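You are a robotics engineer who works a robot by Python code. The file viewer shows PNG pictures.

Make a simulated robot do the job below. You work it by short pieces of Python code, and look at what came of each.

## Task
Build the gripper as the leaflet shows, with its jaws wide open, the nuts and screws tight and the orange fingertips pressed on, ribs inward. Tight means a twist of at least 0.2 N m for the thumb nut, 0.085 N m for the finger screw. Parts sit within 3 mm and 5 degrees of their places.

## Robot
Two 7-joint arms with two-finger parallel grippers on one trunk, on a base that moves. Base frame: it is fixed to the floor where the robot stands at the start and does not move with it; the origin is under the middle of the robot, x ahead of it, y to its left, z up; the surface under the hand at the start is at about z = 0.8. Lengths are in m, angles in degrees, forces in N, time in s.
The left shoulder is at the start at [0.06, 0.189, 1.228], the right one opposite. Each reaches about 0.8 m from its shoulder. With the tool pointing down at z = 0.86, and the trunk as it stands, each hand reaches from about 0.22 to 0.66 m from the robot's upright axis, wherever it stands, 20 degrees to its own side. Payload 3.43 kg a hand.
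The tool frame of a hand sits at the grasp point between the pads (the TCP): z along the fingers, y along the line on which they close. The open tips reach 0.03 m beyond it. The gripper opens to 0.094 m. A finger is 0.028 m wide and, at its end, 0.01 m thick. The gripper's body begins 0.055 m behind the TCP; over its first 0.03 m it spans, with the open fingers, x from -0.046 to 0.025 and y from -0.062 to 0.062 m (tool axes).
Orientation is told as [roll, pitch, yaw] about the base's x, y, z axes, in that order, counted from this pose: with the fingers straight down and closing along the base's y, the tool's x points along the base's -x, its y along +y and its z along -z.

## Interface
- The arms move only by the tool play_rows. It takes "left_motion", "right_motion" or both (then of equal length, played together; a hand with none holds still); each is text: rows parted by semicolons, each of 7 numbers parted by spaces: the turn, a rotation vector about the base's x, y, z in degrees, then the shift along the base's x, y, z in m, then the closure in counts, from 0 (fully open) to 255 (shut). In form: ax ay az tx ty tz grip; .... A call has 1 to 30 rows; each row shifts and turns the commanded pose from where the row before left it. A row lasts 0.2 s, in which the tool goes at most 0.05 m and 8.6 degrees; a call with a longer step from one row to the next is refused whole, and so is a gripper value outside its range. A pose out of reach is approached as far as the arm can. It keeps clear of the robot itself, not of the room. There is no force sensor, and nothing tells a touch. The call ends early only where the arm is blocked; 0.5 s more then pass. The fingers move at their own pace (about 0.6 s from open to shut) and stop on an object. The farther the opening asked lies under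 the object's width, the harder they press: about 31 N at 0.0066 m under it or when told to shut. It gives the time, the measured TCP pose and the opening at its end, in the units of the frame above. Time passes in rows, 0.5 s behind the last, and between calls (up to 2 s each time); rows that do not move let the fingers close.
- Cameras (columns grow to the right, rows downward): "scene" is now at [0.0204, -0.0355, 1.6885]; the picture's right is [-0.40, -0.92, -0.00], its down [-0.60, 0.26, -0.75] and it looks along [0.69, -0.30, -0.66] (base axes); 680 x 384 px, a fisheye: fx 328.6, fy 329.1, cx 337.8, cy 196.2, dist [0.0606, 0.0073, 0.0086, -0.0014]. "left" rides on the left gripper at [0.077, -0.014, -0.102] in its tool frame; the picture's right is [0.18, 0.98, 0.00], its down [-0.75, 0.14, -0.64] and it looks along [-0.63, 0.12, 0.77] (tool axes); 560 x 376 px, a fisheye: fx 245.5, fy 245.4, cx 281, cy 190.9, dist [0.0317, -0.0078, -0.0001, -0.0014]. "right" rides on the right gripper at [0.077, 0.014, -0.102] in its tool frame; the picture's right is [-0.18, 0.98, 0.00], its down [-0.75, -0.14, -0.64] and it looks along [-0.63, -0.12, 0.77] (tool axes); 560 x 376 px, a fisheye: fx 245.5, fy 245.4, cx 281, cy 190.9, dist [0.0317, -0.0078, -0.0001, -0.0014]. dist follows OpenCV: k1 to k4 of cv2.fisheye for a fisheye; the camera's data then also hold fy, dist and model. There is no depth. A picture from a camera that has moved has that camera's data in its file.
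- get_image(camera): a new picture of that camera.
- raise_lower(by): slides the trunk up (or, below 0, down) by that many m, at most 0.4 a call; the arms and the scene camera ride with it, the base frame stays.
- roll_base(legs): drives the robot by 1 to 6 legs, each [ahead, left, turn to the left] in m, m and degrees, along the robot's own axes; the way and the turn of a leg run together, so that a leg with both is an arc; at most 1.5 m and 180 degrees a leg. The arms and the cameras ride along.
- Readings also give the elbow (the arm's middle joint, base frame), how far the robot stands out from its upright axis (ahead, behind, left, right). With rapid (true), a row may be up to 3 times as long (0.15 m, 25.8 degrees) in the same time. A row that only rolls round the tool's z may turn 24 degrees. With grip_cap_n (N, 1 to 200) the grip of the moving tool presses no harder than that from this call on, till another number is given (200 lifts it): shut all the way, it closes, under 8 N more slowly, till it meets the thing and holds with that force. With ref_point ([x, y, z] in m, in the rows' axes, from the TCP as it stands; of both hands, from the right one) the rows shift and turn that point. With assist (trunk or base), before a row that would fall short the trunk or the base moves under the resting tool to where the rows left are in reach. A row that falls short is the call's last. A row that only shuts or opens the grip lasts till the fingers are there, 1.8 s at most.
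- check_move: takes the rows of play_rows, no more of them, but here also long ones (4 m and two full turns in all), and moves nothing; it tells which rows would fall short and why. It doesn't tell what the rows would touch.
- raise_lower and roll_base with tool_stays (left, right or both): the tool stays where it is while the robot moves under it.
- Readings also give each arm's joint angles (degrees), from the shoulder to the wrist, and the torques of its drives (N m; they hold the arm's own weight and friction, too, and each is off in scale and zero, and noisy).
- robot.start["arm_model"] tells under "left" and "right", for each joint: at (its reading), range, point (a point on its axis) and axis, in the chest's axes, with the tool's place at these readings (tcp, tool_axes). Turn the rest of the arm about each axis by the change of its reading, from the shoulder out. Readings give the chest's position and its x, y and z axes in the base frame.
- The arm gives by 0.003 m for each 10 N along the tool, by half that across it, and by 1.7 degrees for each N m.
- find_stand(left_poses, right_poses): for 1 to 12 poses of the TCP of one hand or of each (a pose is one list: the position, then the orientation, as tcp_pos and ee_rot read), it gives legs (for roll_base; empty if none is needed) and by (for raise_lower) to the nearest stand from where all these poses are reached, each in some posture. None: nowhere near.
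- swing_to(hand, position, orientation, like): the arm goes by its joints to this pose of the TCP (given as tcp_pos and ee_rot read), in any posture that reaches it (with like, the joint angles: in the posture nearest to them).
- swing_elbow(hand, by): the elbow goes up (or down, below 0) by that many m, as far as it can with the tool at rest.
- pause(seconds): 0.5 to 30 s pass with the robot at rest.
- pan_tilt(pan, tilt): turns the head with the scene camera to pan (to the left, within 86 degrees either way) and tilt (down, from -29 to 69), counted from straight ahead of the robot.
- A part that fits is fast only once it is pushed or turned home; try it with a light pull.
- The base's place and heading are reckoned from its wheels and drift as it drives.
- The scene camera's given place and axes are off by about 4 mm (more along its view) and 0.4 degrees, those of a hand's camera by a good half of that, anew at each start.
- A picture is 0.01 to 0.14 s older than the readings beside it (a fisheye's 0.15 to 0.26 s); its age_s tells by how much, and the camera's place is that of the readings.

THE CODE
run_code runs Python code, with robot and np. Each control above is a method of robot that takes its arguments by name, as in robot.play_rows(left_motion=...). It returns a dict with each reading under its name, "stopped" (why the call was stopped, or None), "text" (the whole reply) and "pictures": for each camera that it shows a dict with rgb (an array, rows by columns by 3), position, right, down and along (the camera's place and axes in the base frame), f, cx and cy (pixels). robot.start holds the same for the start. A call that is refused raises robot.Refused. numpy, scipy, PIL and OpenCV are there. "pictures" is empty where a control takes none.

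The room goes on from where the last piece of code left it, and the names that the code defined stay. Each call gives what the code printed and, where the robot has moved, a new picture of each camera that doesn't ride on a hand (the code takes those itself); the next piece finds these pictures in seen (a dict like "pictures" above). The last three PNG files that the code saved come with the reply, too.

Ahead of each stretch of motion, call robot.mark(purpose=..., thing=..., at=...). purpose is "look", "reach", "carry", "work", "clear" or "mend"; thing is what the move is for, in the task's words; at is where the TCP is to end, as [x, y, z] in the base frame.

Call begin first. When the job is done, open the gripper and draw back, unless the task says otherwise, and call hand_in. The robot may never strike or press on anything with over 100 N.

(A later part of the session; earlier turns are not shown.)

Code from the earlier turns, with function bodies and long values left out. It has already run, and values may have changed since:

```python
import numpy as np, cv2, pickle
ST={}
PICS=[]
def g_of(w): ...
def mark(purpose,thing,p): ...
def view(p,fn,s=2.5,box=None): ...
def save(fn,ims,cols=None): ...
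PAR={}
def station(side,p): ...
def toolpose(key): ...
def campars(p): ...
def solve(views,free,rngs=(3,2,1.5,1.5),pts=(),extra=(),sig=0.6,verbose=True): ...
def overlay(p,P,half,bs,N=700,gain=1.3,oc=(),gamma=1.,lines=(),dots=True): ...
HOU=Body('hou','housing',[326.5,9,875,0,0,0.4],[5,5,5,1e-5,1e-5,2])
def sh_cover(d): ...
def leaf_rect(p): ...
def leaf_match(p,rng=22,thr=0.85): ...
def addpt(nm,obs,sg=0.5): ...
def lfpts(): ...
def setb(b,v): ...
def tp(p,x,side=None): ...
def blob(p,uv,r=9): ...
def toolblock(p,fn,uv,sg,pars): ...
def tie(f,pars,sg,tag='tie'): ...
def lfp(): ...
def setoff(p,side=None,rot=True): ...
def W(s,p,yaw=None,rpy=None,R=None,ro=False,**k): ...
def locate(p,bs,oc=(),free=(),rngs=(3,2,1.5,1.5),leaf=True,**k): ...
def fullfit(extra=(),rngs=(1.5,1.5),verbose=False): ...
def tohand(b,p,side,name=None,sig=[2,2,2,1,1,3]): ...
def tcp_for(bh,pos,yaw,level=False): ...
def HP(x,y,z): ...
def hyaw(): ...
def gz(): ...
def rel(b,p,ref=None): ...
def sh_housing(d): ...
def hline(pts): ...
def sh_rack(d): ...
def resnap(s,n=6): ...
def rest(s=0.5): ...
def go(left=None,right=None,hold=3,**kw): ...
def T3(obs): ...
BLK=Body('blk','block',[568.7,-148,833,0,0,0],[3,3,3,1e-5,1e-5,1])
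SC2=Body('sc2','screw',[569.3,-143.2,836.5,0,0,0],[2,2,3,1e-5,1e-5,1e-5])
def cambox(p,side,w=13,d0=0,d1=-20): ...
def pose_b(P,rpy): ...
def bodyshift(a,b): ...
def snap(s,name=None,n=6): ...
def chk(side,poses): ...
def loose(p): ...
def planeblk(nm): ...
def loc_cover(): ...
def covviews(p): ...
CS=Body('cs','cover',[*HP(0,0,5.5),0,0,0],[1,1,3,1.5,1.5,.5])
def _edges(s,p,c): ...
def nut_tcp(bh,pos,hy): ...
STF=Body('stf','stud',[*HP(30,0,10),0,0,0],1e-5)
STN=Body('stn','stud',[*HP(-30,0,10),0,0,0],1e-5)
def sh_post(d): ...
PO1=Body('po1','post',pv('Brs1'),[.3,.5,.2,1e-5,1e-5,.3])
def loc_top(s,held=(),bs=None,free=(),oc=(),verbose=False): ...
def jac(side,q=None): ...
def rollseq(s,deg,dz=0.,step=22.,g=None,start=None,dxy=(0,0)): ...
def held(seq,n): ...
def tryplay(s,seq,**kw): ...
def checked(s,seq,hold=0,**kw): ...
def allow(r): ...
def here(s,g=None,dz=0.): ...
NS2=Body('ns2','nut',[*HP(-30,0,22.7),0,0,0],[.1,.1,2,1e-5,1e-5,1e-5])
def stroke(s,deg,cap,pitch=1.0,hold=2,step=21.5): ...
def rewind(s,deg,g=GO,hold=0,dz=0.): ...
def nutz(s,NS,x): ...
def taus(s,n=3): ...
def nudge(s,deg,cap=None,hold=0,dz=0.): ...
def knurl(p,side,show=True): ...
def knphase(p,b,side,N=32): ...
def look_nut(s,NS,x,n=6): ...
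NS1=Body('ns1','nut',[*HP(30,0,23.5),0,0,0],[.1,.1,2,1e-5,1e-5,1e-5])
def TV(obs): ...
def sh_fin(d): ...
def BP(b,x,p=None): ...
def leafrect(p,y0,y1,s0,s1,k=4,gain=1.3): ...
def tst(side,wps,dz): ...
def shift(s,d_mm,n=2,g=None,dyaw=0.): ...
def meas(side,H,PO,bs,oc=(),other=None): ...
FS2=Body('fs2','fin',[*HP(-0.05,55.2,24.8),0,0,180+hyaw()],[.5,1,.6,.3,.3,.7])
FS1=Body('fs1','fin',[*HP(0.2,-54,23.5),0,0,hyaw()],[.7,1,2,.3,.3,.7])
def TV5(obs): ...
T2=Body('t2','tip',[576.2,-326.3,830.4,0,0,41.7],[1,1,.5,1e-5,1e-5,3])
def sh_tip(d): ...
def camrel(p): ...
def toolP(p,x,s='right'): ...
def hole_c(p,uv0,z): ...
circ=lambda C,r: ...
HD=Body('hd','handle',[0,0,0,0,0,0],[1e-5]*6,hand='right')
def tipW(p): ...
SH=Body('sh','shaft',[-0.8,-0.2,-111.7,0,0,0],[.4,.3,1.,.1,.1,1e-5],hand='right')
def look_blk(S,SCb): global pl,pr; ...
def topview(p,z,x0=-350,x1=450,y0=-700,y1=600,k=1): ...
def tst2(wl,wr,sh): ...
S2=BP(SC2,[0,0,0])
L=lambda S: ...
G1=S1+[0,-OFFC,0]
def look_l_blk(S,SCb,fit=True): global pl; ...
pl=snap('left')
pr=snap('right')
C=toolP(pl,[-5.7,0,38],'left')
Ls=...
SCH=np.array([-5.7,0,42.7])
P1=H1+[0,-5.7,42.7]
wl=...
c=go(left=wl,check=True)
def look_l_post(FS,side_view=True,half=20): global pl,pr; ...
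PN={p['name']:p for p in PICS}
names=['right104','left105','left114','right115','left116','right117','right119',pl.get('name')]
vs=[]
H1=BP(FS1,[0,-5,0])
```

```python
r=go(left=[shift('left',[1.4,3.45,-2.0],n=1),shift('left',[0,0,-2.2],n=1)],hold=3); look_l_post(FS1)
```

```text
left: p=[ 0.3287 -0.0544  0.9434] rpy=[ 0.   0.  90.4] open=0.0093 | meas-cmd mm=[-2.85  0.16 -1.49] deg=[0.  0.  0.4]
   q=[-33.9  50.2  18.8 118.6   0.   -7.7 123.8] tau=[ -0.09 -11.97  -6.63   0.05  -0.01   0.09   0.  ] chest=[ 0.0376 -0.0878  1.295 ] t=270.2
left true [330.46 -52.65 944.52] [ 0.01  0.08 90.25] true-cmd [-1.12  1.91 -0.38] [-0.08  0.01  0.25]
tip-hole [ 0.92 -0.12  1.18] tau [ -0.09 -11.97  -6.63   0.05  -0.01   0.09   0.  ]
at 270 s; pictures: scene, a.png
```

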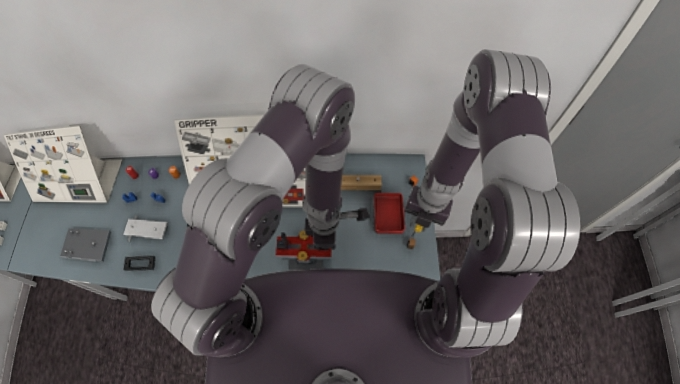

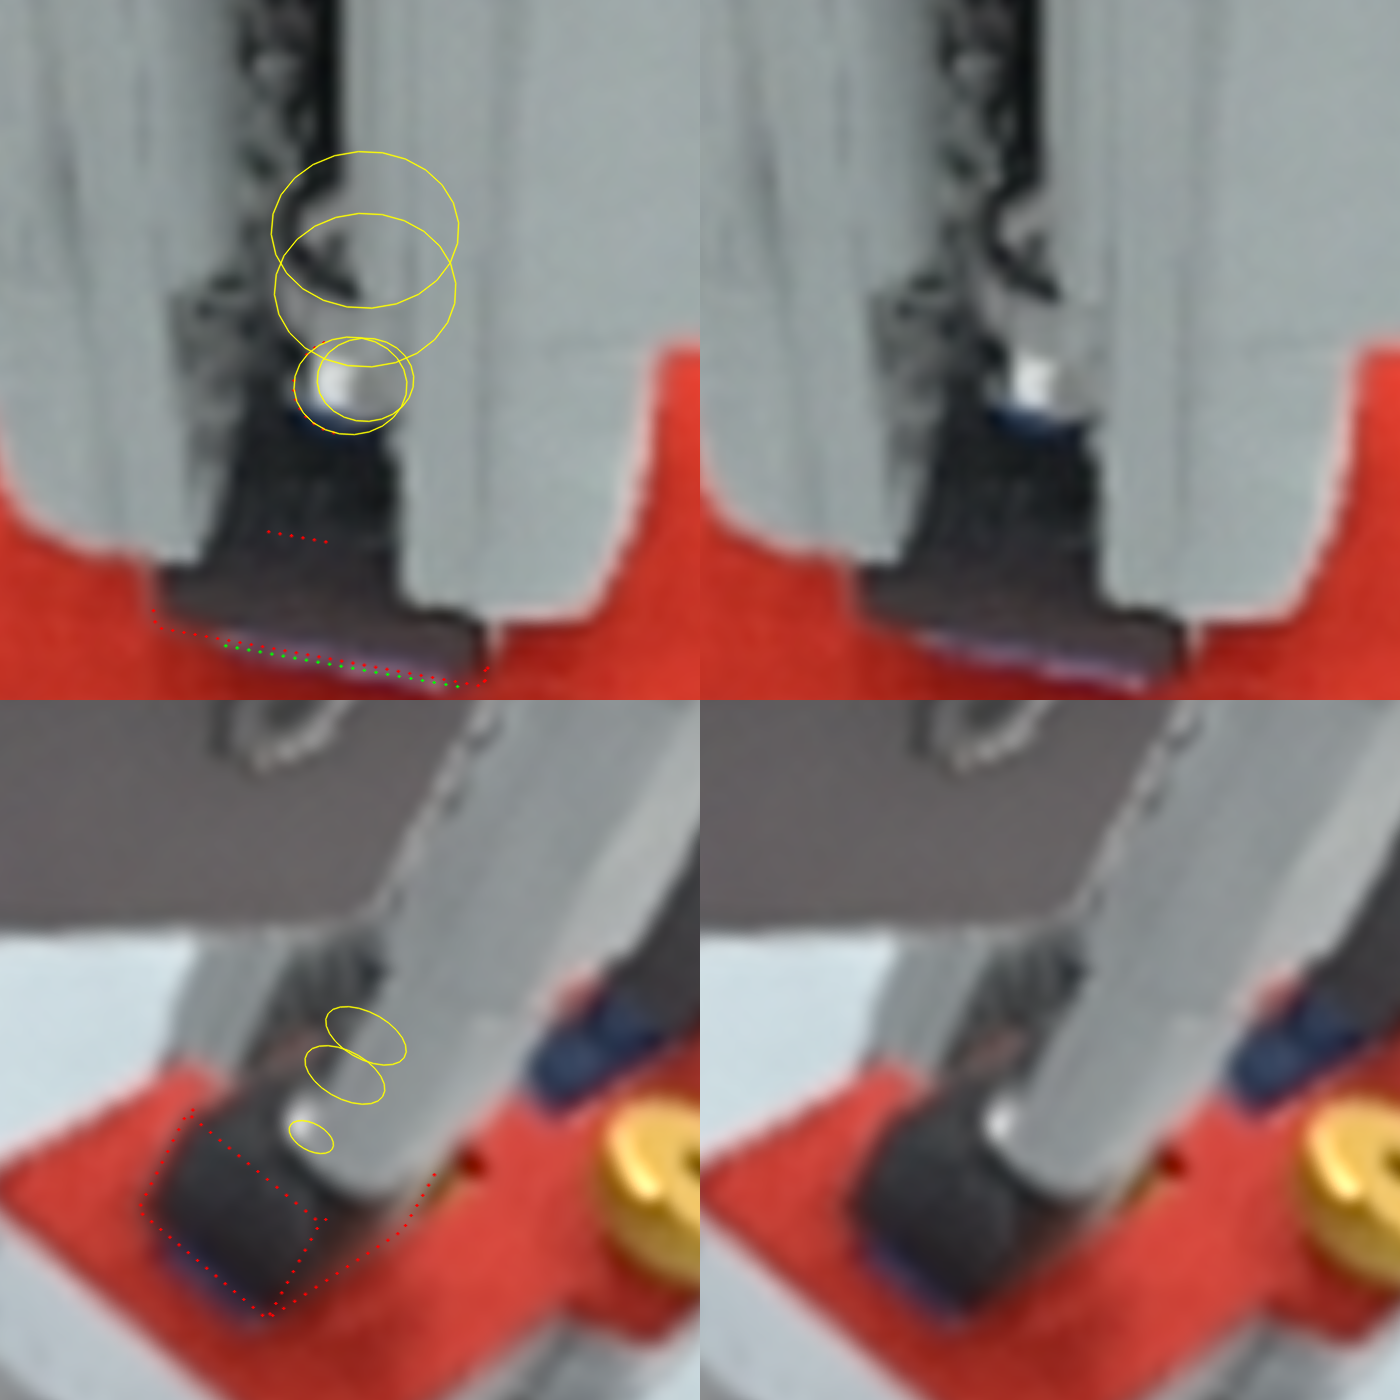

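```python
r=go(left=[shift('left',[-0.7,0,-0.3],n=1),shift('left',[0,0,-3.4],n=2)],hold=3); look_l_post(FS1)
```

```text
left: p=[ 0.3287 -0.0546  0.9399] rpy=[ 0.   0.  90.4] open=0.0093 | meas-cmd mm=[-2.2  -0.06 -1.29] deg=[0.  0.  0.4]
   q=[-34.1  50.8  19.1 118.3   0.1  -8.4 124. ] tau=[ -0.42 -12.07  -6.65   0.04   0.06   0.05  -0.05] chest=[ 0.0377 -0.0878  1.295 ] t=271.5
left true [328.88 -52.53 940.21] [-0.01  0.08 90.26] true-cmd [-2.    2.02 -0.99] [-0.08 -0.01  0.26]
tip-hole [-0.65 -0.01 -3.13] tau [ -0.42 -12.07  -6.65   0.04   0.06   0.05  -0.05]
at 272 s; pictures: scene, a.png
```

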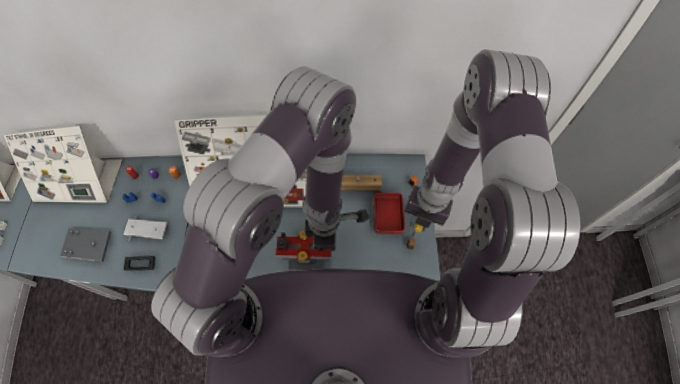

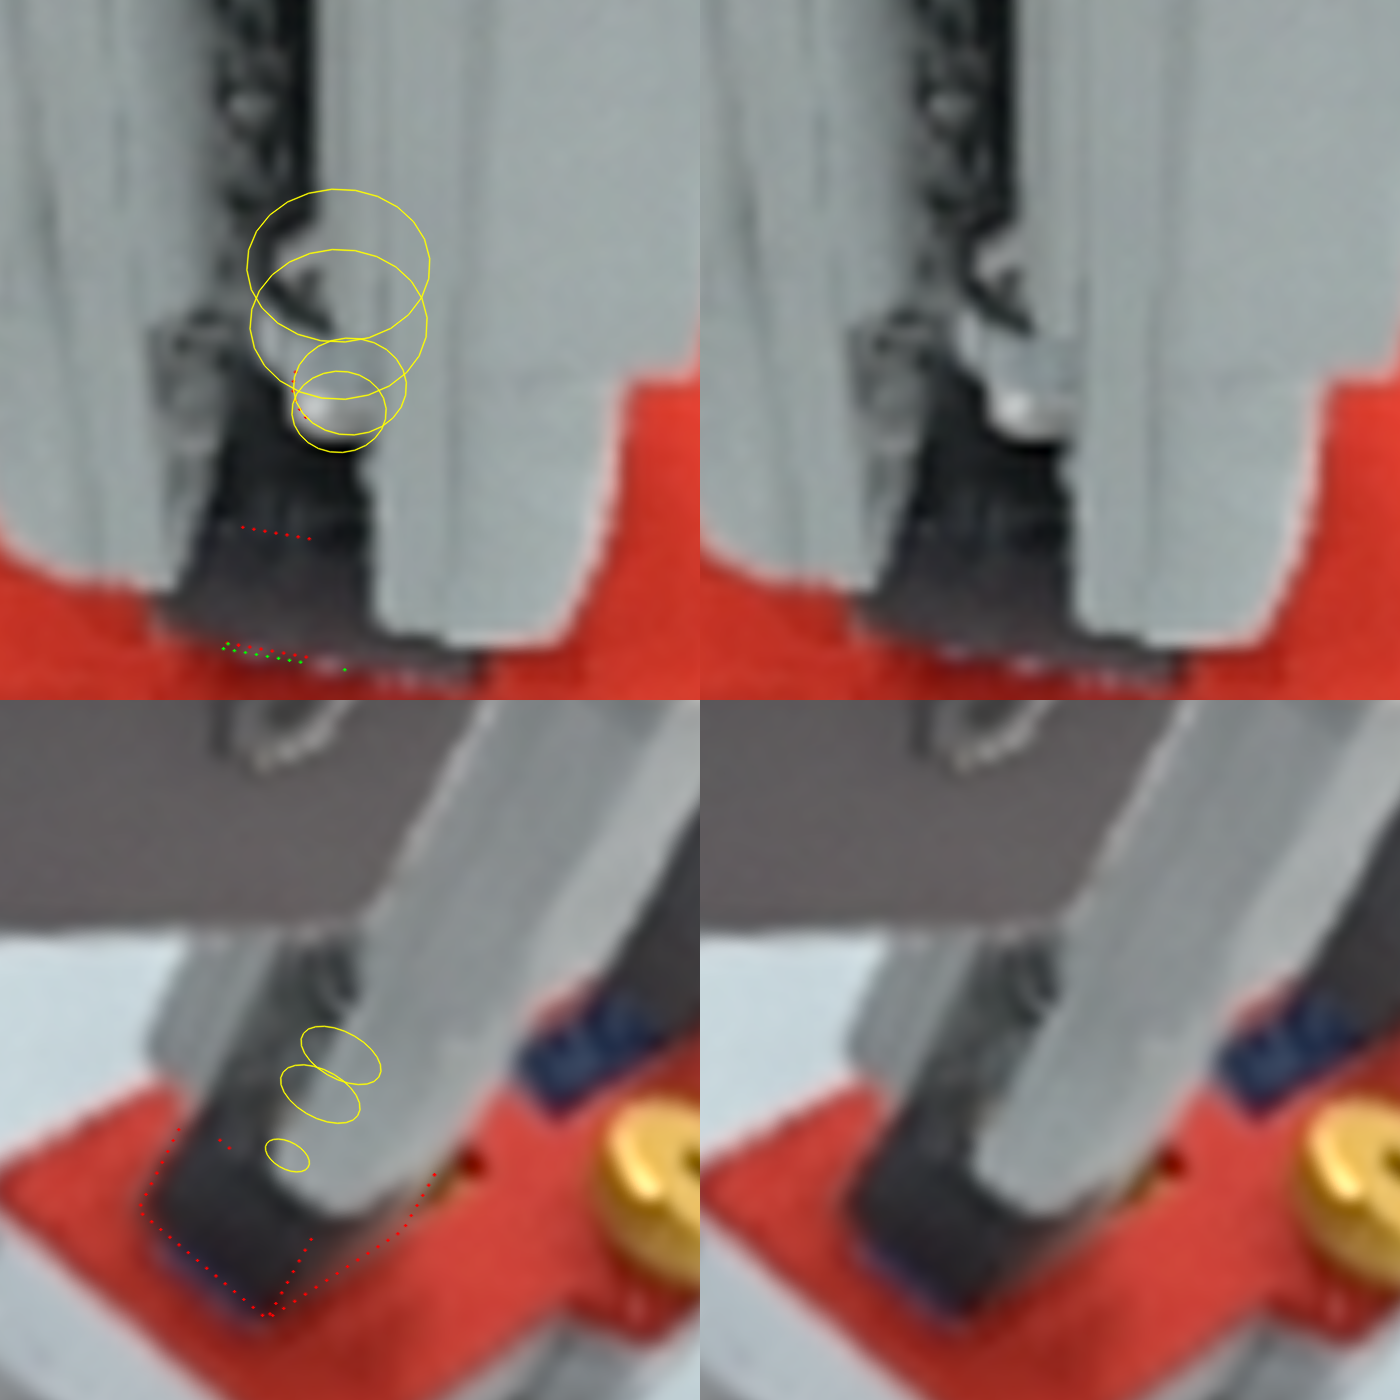

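```python
r=go(left=[shift('left',[0.4,-0.15,-4.2],n=2)],hold=3); look_l_post(FS1)
```

```text
left: p=[ 0.331  -0.0541  0.9369] rpy=[ 0.   0.  90.4] open=0.0093 | meas-cmd mm=[-0.24  0.62 -0.09] deg=[0.  0.  0.4]
   q=[-33.9  51.6  19.3 117.6   0.   -8.6 123.9] tau=[ -0.55 -12.38  -6.59   0.55   0.14   0.06  -0.09] chest=[ 0.0377 -0.0878  1.295 ] t=272.6
left true [329.82 -52.57 936.28] [ 0.01  0.1  90.26] true-cmd [-1.46  2.13 -0.71] [-0.1   0.01  0.26]
tip-hole [ 0.27 -0.05 -7.06] tau [ -0.55 -12.38  -6.59   0.55   0.14   0.06  -0.09]
at 273 s; pictures: scene, a.png
```

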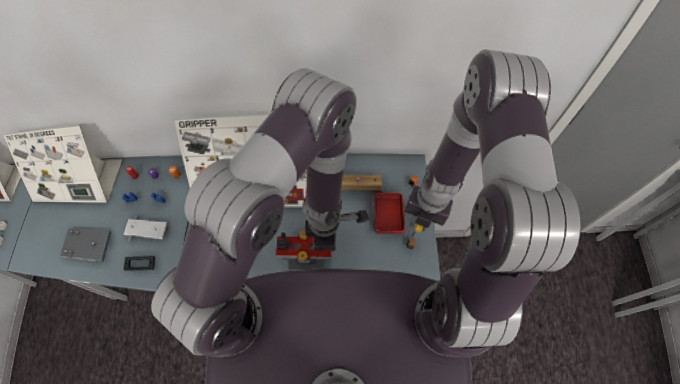

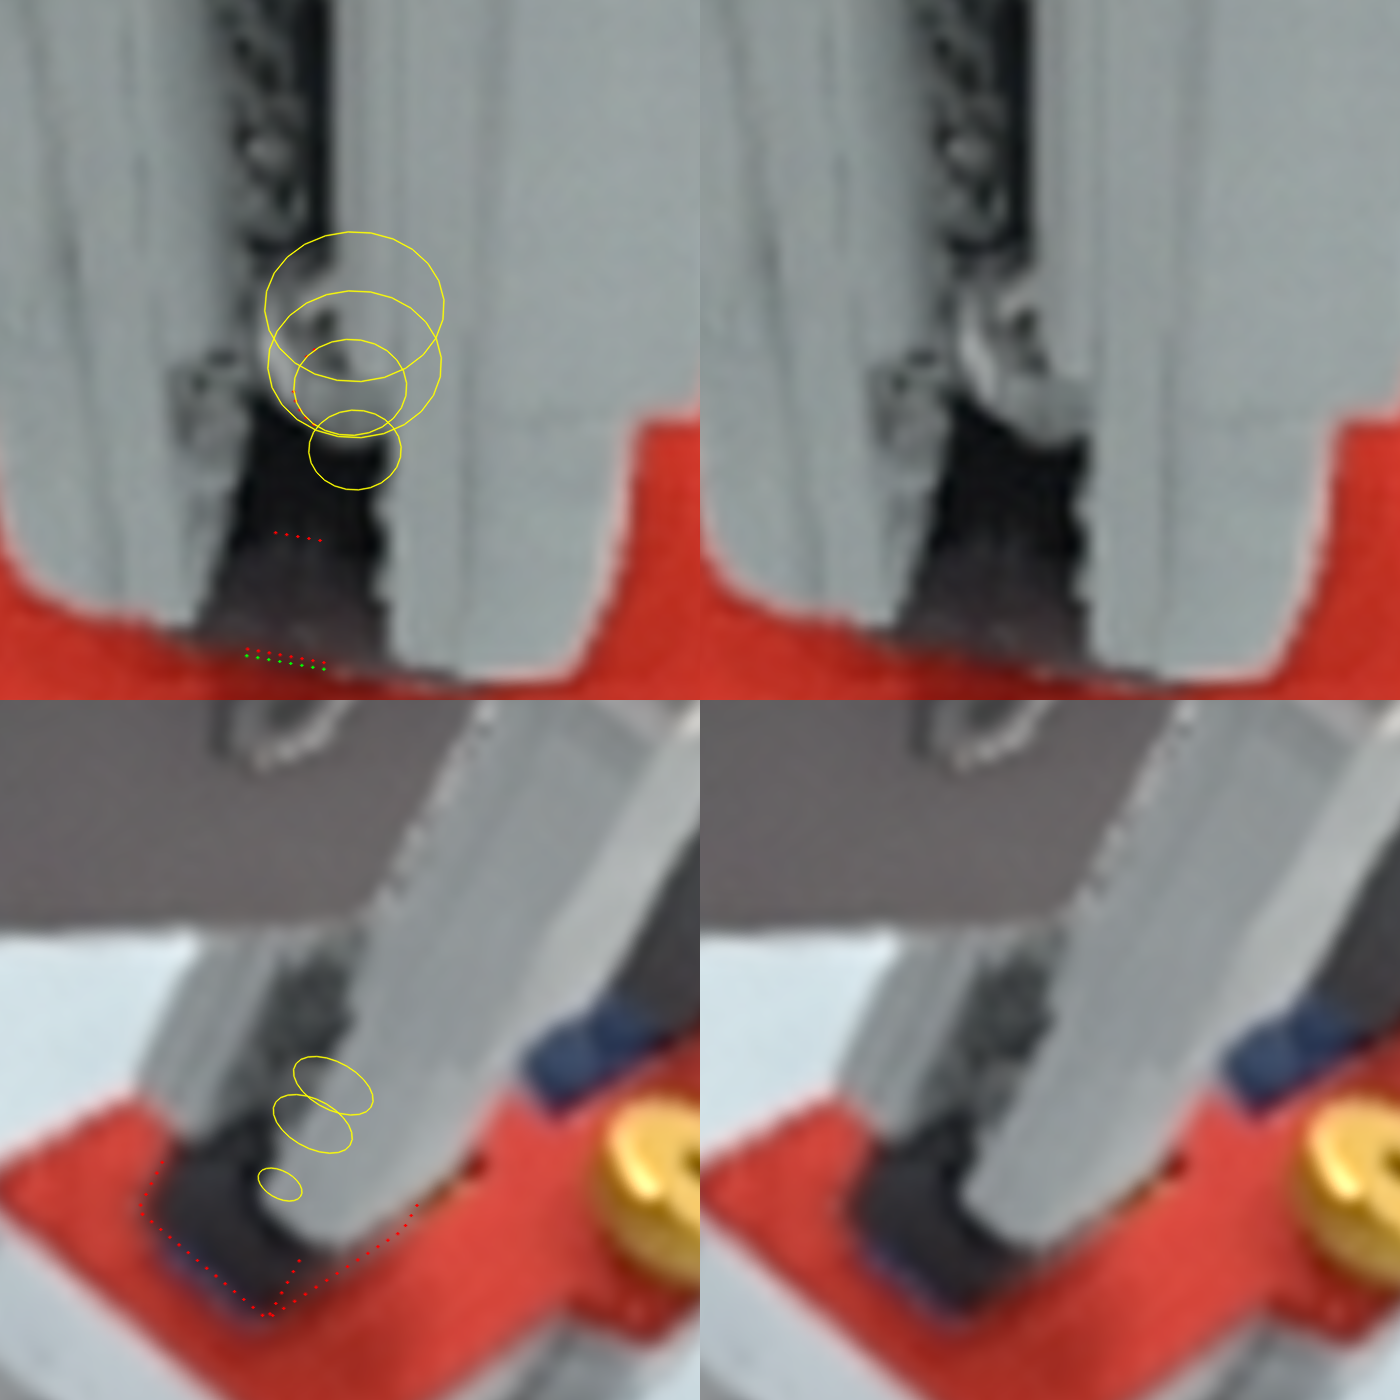

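```python
G2=S2+[-5.7,0,0]; G2[2]=864.7
mark('clear','finger screw',(P1+[0,-8,16])/1000)
wl=[dict(g=g_of(0.020),n=1),dict(d=[0,-0.002,0.012],n=1),dict(d=[0.012,-0.014,0.012],n=1),W('left',(425,-108,958),58,n=4),W('left',(525,-139,915),18,n=5),W('left',G2+[-3,0,18],2,n=2),W('left',G2+[0,0,10],0,n=1)]
c=go(left=wl,check=True)
def look_l_blk(S,SCb):
    global pl
    pl=snap('left'); loose(pl)
    locate(pl,[BLK,HOU,CS,T2],[STF,STN,FS1,FS2,NS1,NS2],rngs=(3,2,1.5,1.2),verbose=True); setoff(pl)
    a,T=toolpose(station('left',pl)); print('screw in tool',np.round(T.T@(S-a),2),'tau',ST['left']['tau'])
    save('a.png',[overlay(pl,S,22,[SCb,BLK],700,gain=2),overlay(pl,S,22,[],700,gain=2)])
if 'every row' in c['text']:
    mark('reach','finger screw',G2/1000)
    r=go(left=wl,hold=3); look_l_blk(S2,SC2); view(pl,'c.png')
    pr=snap('right'); loose(pr); locate(pr,[HOU,CS,FS2,FS1],[STF,STN,HD,SH,NS1,NS2],rngs=(2,1.5,1.2),verbose=False)
    save('b.png',[overlay(pr,H1+[0,0,4],25,[FS1],700,gain=2,gamma=.8,lines=[circ(H1+[0,0,z],5) for z in(2.7,8.7)]),overlay(pr,H1+[0,0,4],25,[],700,gain=2,gamma=.8)])
```

```text
every row is in reach
left: p=[ 0.5644 -0.1455  0.8743] rpy=[-0.4  0.4  0.6] open=0.0200 | meas-cmd mm=[-1.58  0.28 -1.11] deg=[-0.4  0.4  0.6]
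   q=[-28.   94.4  -5.6  47.6   0.6  43.6  27.7] tau=[ -0.13 -17.74 -10.8   -4.18   0.08   0.11  -0.03] chest=[ 0.0383 -0.0885  1.2958] t=276.7
left132/blk n=262 med=0.26 | left132/t2 n=109 med=0.19 | left132/pts n=2 med=0.20
left true [ 563.67 -143.85  874.3 ] [-0.32  0.35  0.46] true-cmd [-2.31  1.95 -1.12] [-0.32  0.34  0.46]
screw in tool [-6.78  0.34 37.  ] tau [ -0.13 -17.74 -10.8   -4.18   0.08   0.11  -0.03]
at 277 s; pictures: scene, a.png, c.png, b.png
```

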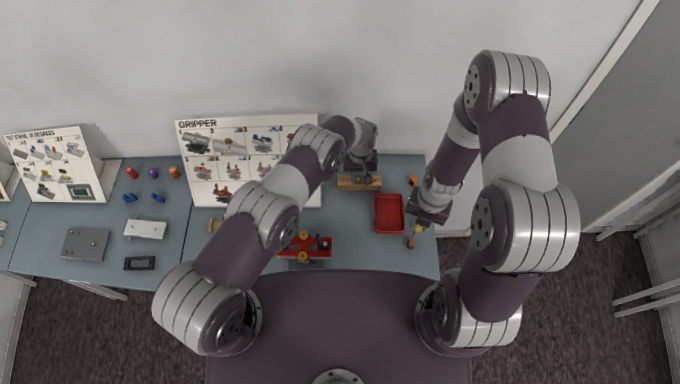

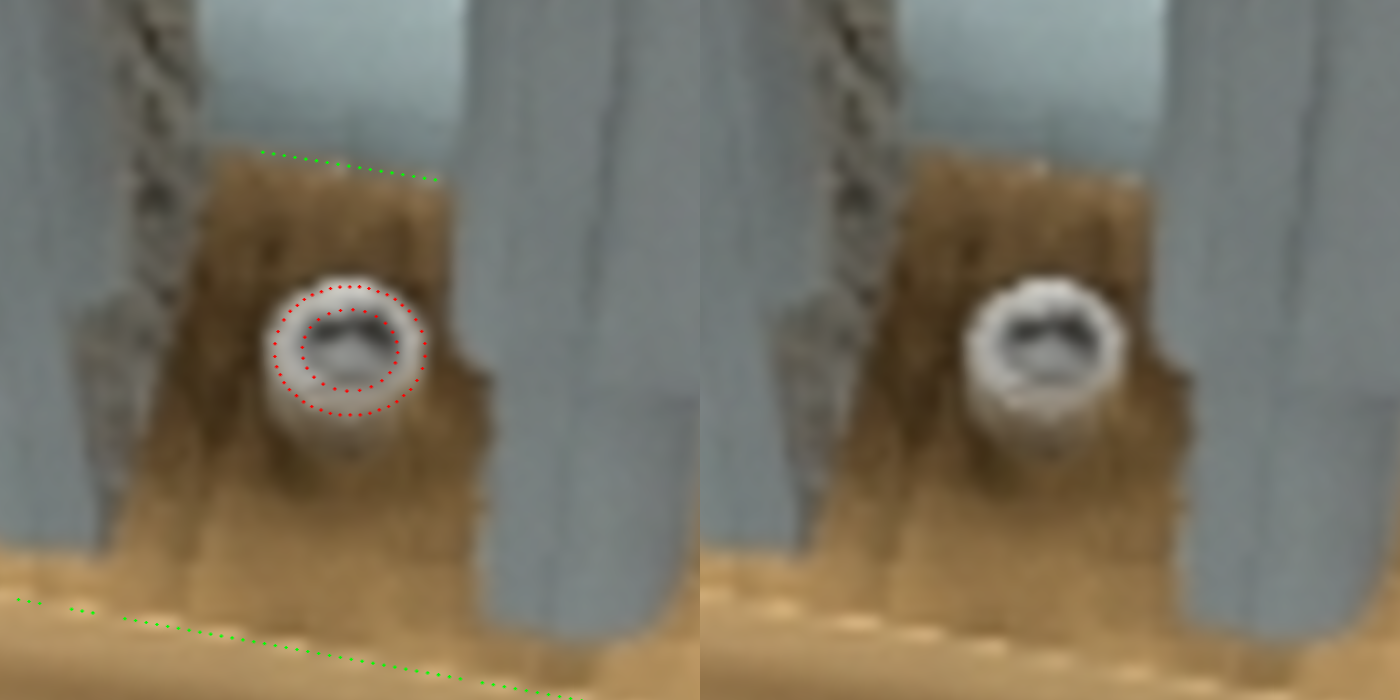

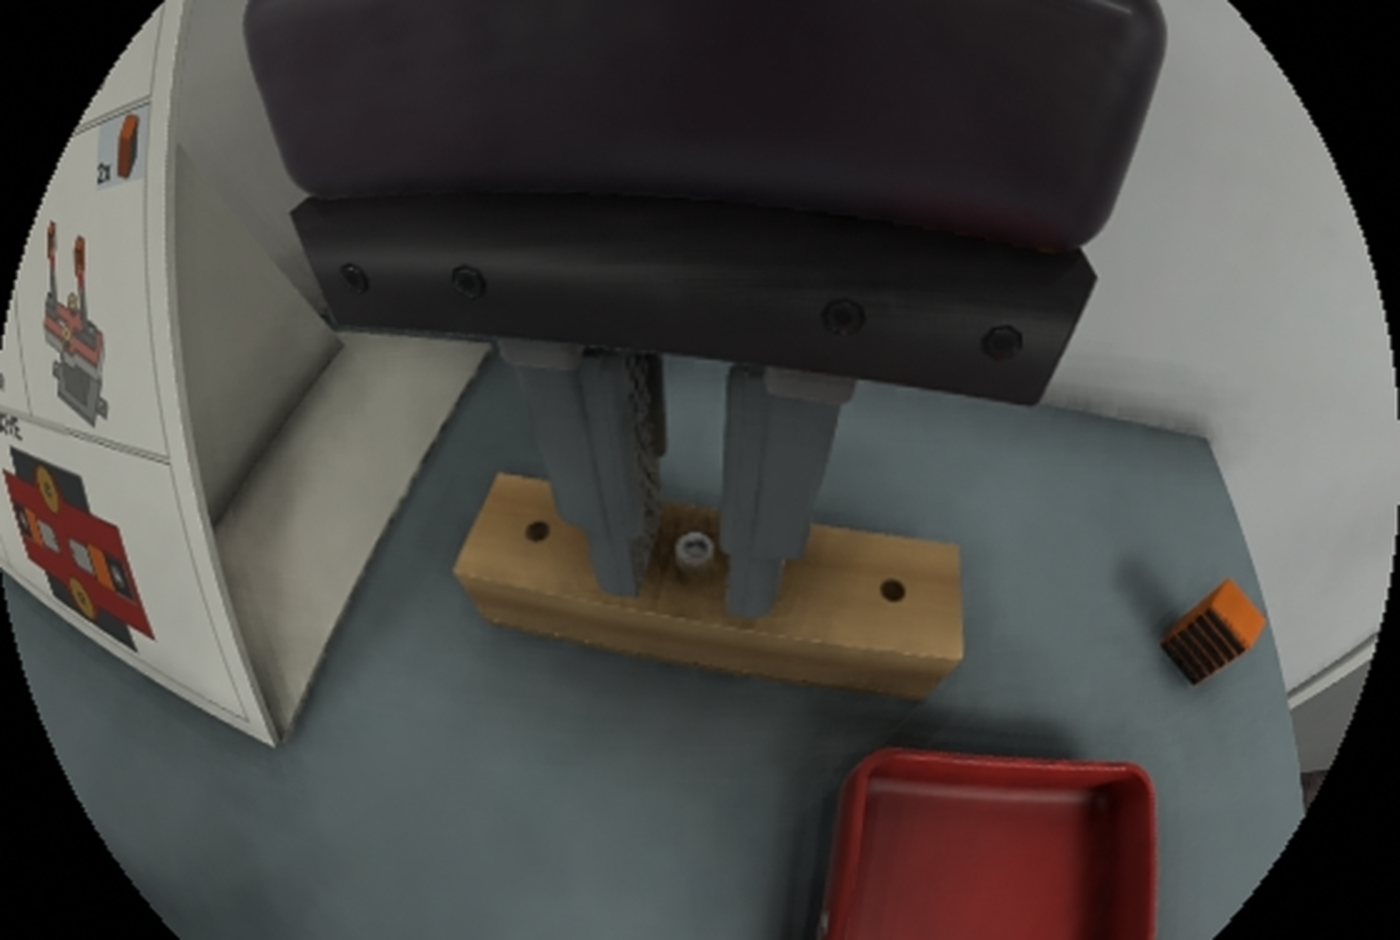

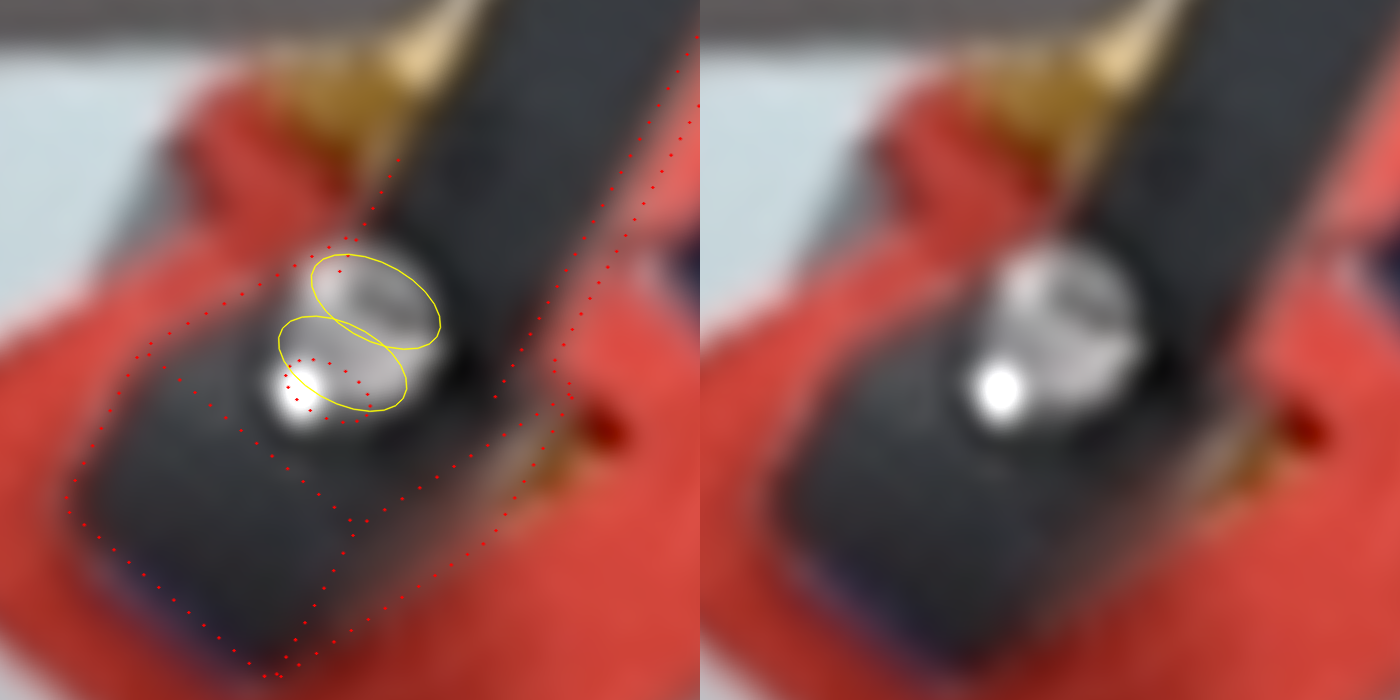

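```python
r=go(left=[shift('left',[1.1,0.4,-4.5],n=1,dyaw=-0.4),shift('left',[0,0,-5.1],n=2,g=g_of(0.017))],hold=2)
look_l_blk(S2,SC2)
```

```text
left: p=[ 0.5661 -0.1452  0.8639] rpy=[-0.2  0.1  0.1] open=0.0172 | meas-cmd mm=[-1.01  0.2  -1.91] deg=[-0.2  0.1  0.1]
   q=[-28.   96.9  -6.   44.8   0.3  44.2  27.6] tau=[ -0.36 -18.08 -10.45  -3.85   0.05   0.06  -0.01] chest=[ 0.0382 -0.0886  1.2958] t=277.7
left134/blk n=256 med=0.24 | left134/t2 n=111 med=0.21
left true [ 565.43 -143.47  865.51] [-0.23  0.13  0.15] true-cmd [-1.65  1.93 -0.3 ] [-0.23  0.13  0.15]
screw in tool [-4.85 -0.09 28.25] tau [ -0.36 -18.08 -10.45  -3.85   0.05   0.06  -0.01]
at 278 s; pictures: scene, a.png
```

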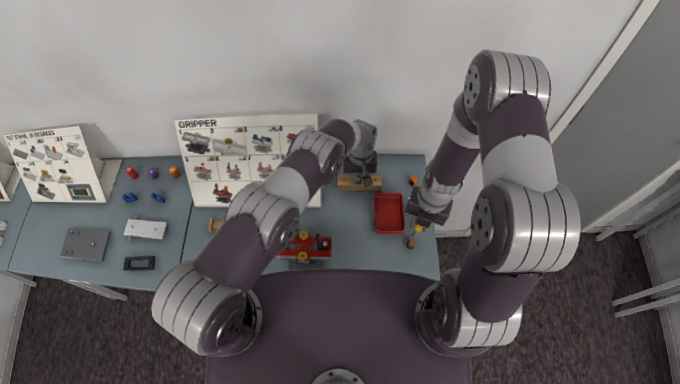

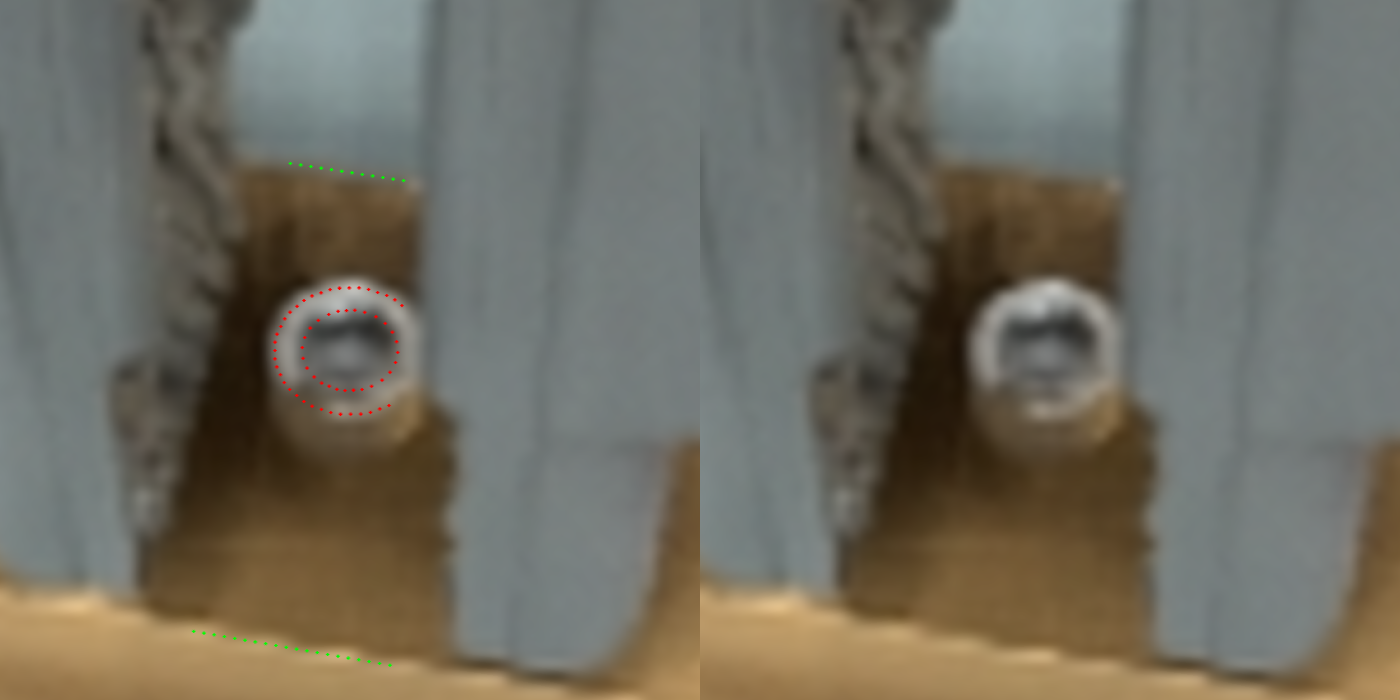

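```python
r=go(left=[shift('left',[-0.6,0.1,-1.4],n=1),dict(n=1),dict(g=255,n=1)],hold=1)
look_l_blk(S2,SC2); a_,T_=toolpose(station('left',pl)); h2=T_.T@(S2+[0.15,0.1,0.2]-a_); print(h2)
if 0.008<ST['left']['o']<0.0105:
    mark('carry','finger screw',(G2+[0,0,30])/1000)
    r=go(left=[shift('left',[0,0,8],n=2),shift('left',[0,0,16],n=1)],hold=3)
    pl=snap('left'); loose(pl); locate(pl,[BLK,T2],[STF],rngs=(3,2,1.5,1.2),verbose=False); setoff(pl)
    SCH=np.array([h2[0],0,h2[2]+15.8]); C=toolP(pl,SCH-[0,0,5],'left')
    Ls=[circ(toolP(pl,SCH-[0,0,z],'left'),r_) for z,r_ in((0,2.8),(9.8,5),(15.8,5))]
    save('b.png',[overlay(pl,C,18,[],700,gain=2,lines=Ls),overlay(pl,C,18,[],700,gain=2)])
```

```text
left: p=[ 0.5658 -0.1452  0.8637] rpy=[0.  0.1 0.5] open=0.0085 | meas-cmd mm=[-0.69  0.07 -0.71] deg=[-0.   0.1  0.5]
   q=[-28.   97.4  -6.2  44.1   0.2  44.8  28.1] tau=[ -0.17 -16.36  -9.55  -3.38   0.05   0.04  -0.04] chest=[ 0.0377 -0.088   1.2964] t=279.1
left135/blk n=256 med=0.22 | left135/t2 n=114 med=0.16
left true [ 564.92 -143.29  863.94] [-0.01  0.2   0.55] true-cmd [-1.57  2.01 -0.47] [-0.01  0.2   0.55]
screw in tool [-5.39 -0.42 26.67] tau [ -0.17 -16.36  -9.55  -3.38   0.05   0.04  -0.04]
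[-5.5418 -0.3223 26.4705]
left: p=[ 0.5659 -0.1445  0.888 ] rpy=[-0.   0.2  0.5] open=0.0085 | meas-cmd mm=[-0.62  0.78 -0.41] deg=[-0.   0.2  0.5]
   q=[-27.9  91.6  -4.9  49.9   0.3  43.6  28. ] tau=[ -0.14 -17.81 -10.88  -4.04   0.05   0.14  -0.05] chest=[ 0.0393 -0.0861  1.2955] t=280.4
left true [ 565.41 -142.7   887.63] [-0.04  0.23  0.6 ] true-cmd [-1.08  2.6  -0.78] [-0.04  0.23  0.6 ]
at 280 s; pictures: scene, a.png, b.png
```

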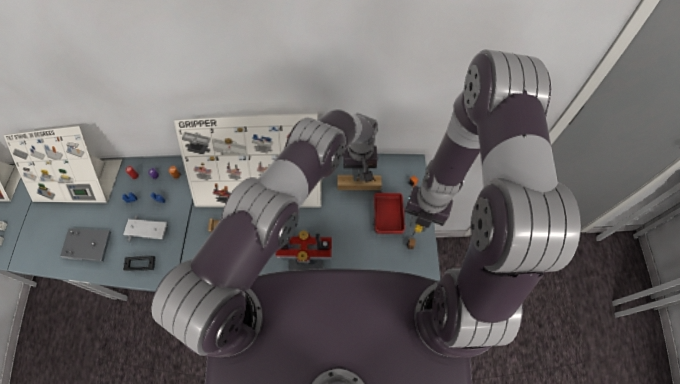

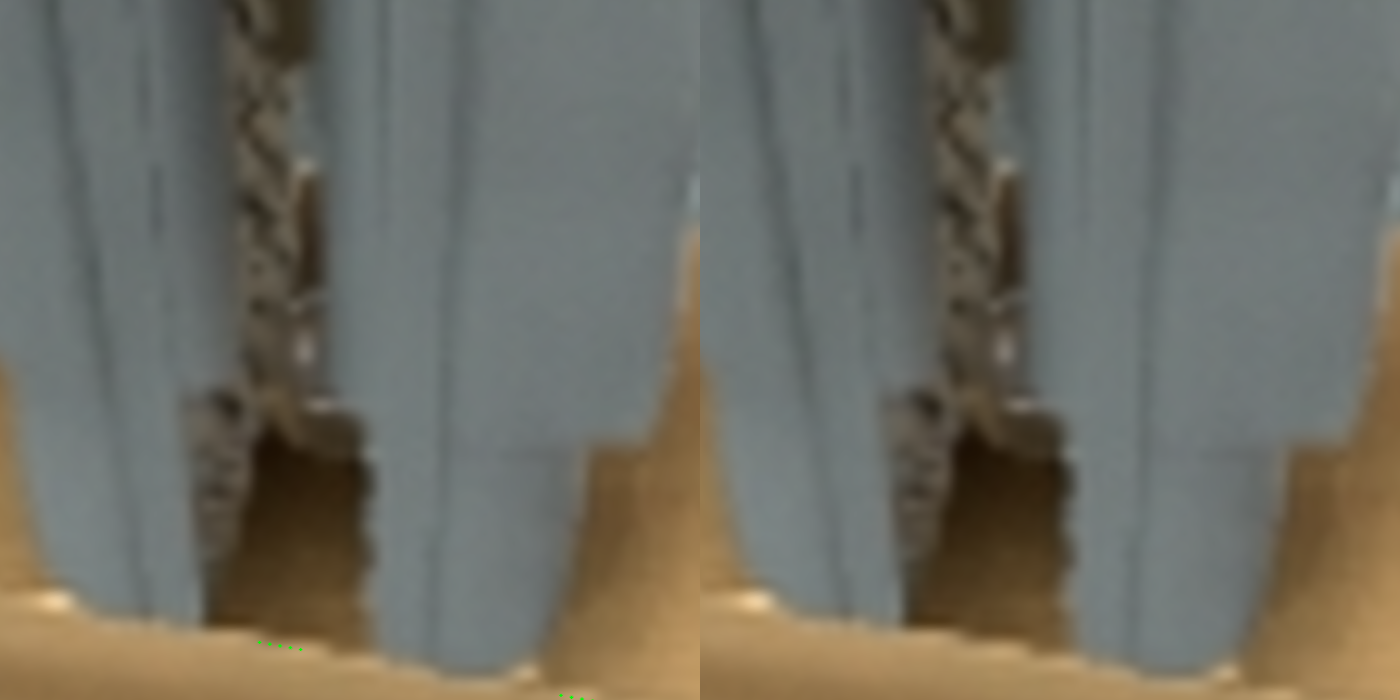

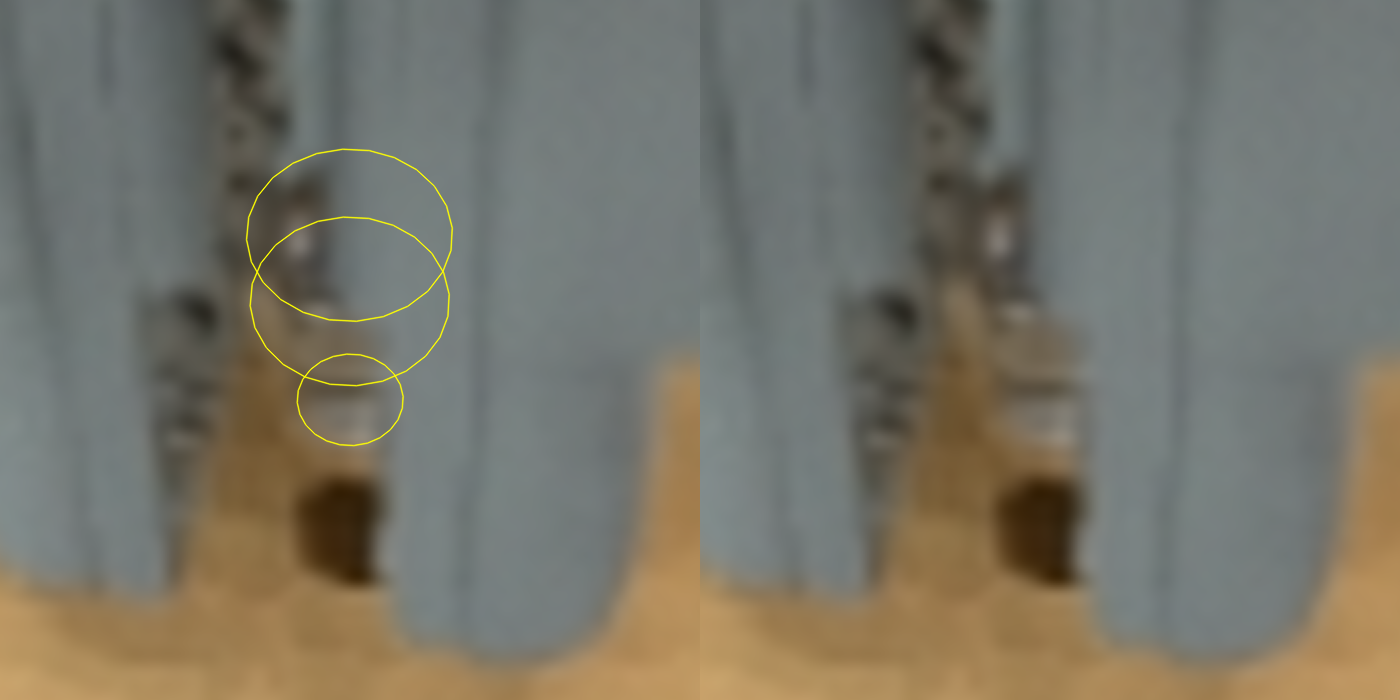

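```python
H2=BP(FS2,[0,-5,0]); print(H2,SCH)
P2=H2+[0,-SCH[0],SCH[2]]
wl=[W('left',(495,-110,935),-18,n=3),W('left',(425,15,960),-52,n=5),W('left',(375,95,958),-78,n=4),W('left',P2+[4,14,8],-90,n=2),W('left',P2+[0,5,6],-90,n=2)]
c=go(left=wl,check=True)
if 'every row' in c['text']:
    mark('carry','finger screw',P2/1000)
    r=go(left=wl,hold=3); look_l_post(FS2,side_view=False); view(pl,'b.png')
```

```text
[330.3354  72.4301 900.5982] [-5.5418  0.     42.2705]
every row is in reach
left: p=[0.3302 0.0811 0.95  ] rpy=[ -0.1   0.2 -89.7] open=0.0085 | meas-cmd mm=[-1.21  0.69  0.35] deg=[0.2 0.1 0.3]
   q=[ -5.5  43.3  30.1 121.4   0.6 -14.6 -85.1] tau=[ -0.04 -10.6   -5.99   0.65  -0.03   0.1    0.02] chest=[ 0.0369 -0.0876  1.2974] t=284.3
left true [329.4   82.04 949.35] [ -0.25   0.28 -89.25] true-cmd [-2.01  1.67 -0.3 ] [0.28 0.25 0.75]
tip-hole [-1.05  4.28  6.46] tau [ -0.04 -10.6   -5.99   0.65  -0.03   0.1    0.02]
at 284 s; pictures: scene, a.png, b.png
```

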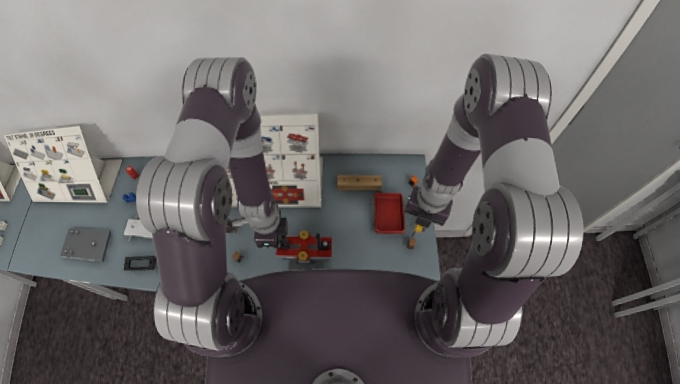

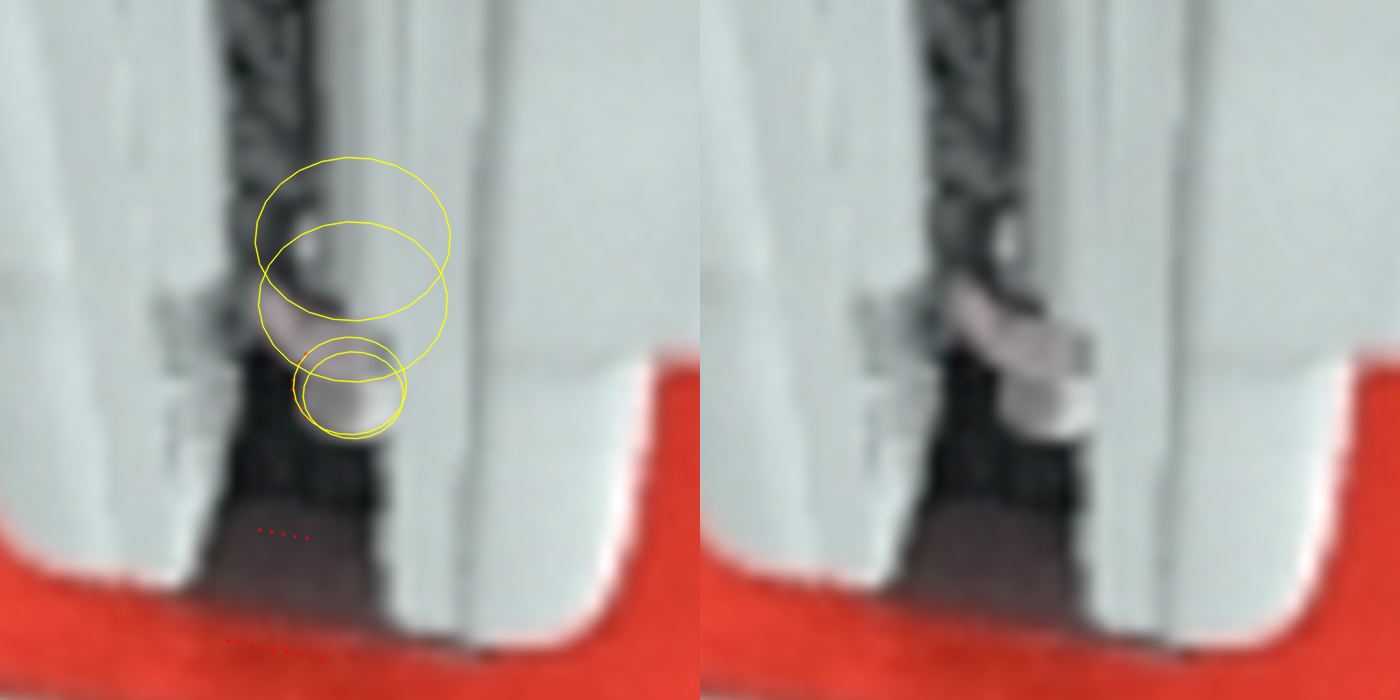

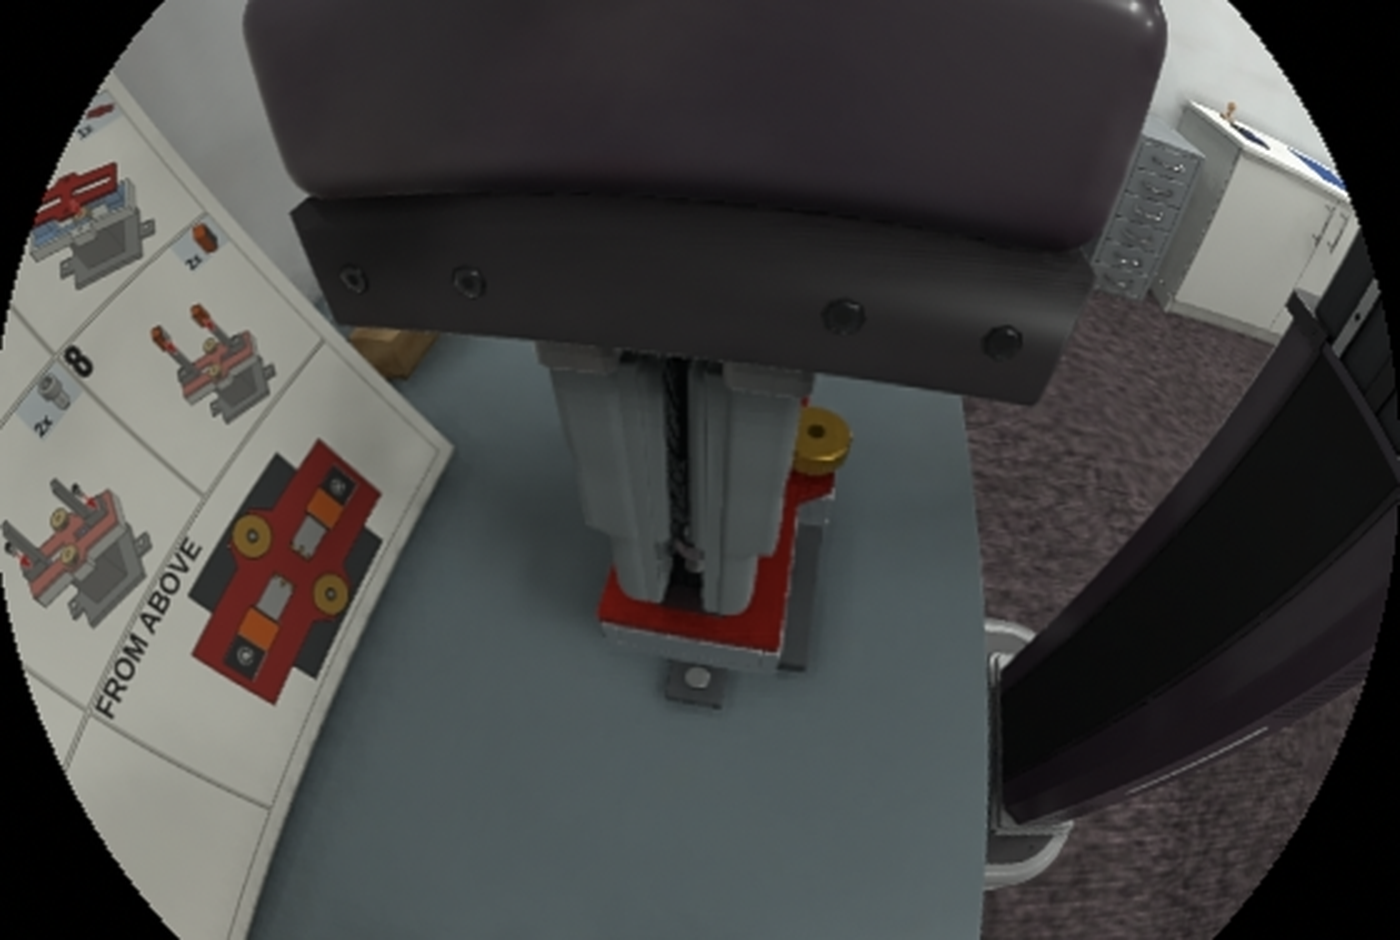

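```python
loose(pl); locate(pl,[HOU,CS,NS1,NS2,STF],[STN,FS1,FS2],rngs=(3,2,1.5,1.2),verbose=True); setoff(pl)
pr=snap('right'); loose(pr); locate(pr,[HOU,CS,BLK,NS1],[STF,STN,HD,SH,NS2,FS1,FS2],rngs=(2,1.5,1.2),verbose=True)
save('a.png',[overlay(pl,HP(0,45,10),55,[FS2,CS,HOU,NS2],800,gain=2.2,gamma=.8),overlay(pr,HP(0,0,35),80,[FS1,FS2,CS,HOU],800,gain=1.8,gamma=.8)])
```

```text
left137/hou n=76 med=0.88 | left137/cs n=116 med=0.27 | left137/pts n=22 med=0.11
left true [329.37  82.03 949.35] [ -0.25   0.29 -89.25] true-cmd [-2.05  1.66 -0.3 ] [0.29 0.25 0.75]
right138/hou n=116 med=0.15 | right138/cs n=191 med=0.36 | right138/blk n=131 med=0.06 | right138/ns1 n=53 med=0.14 | right138/pts n=2 med=0.03
at 284 s; pictures: a.png
```

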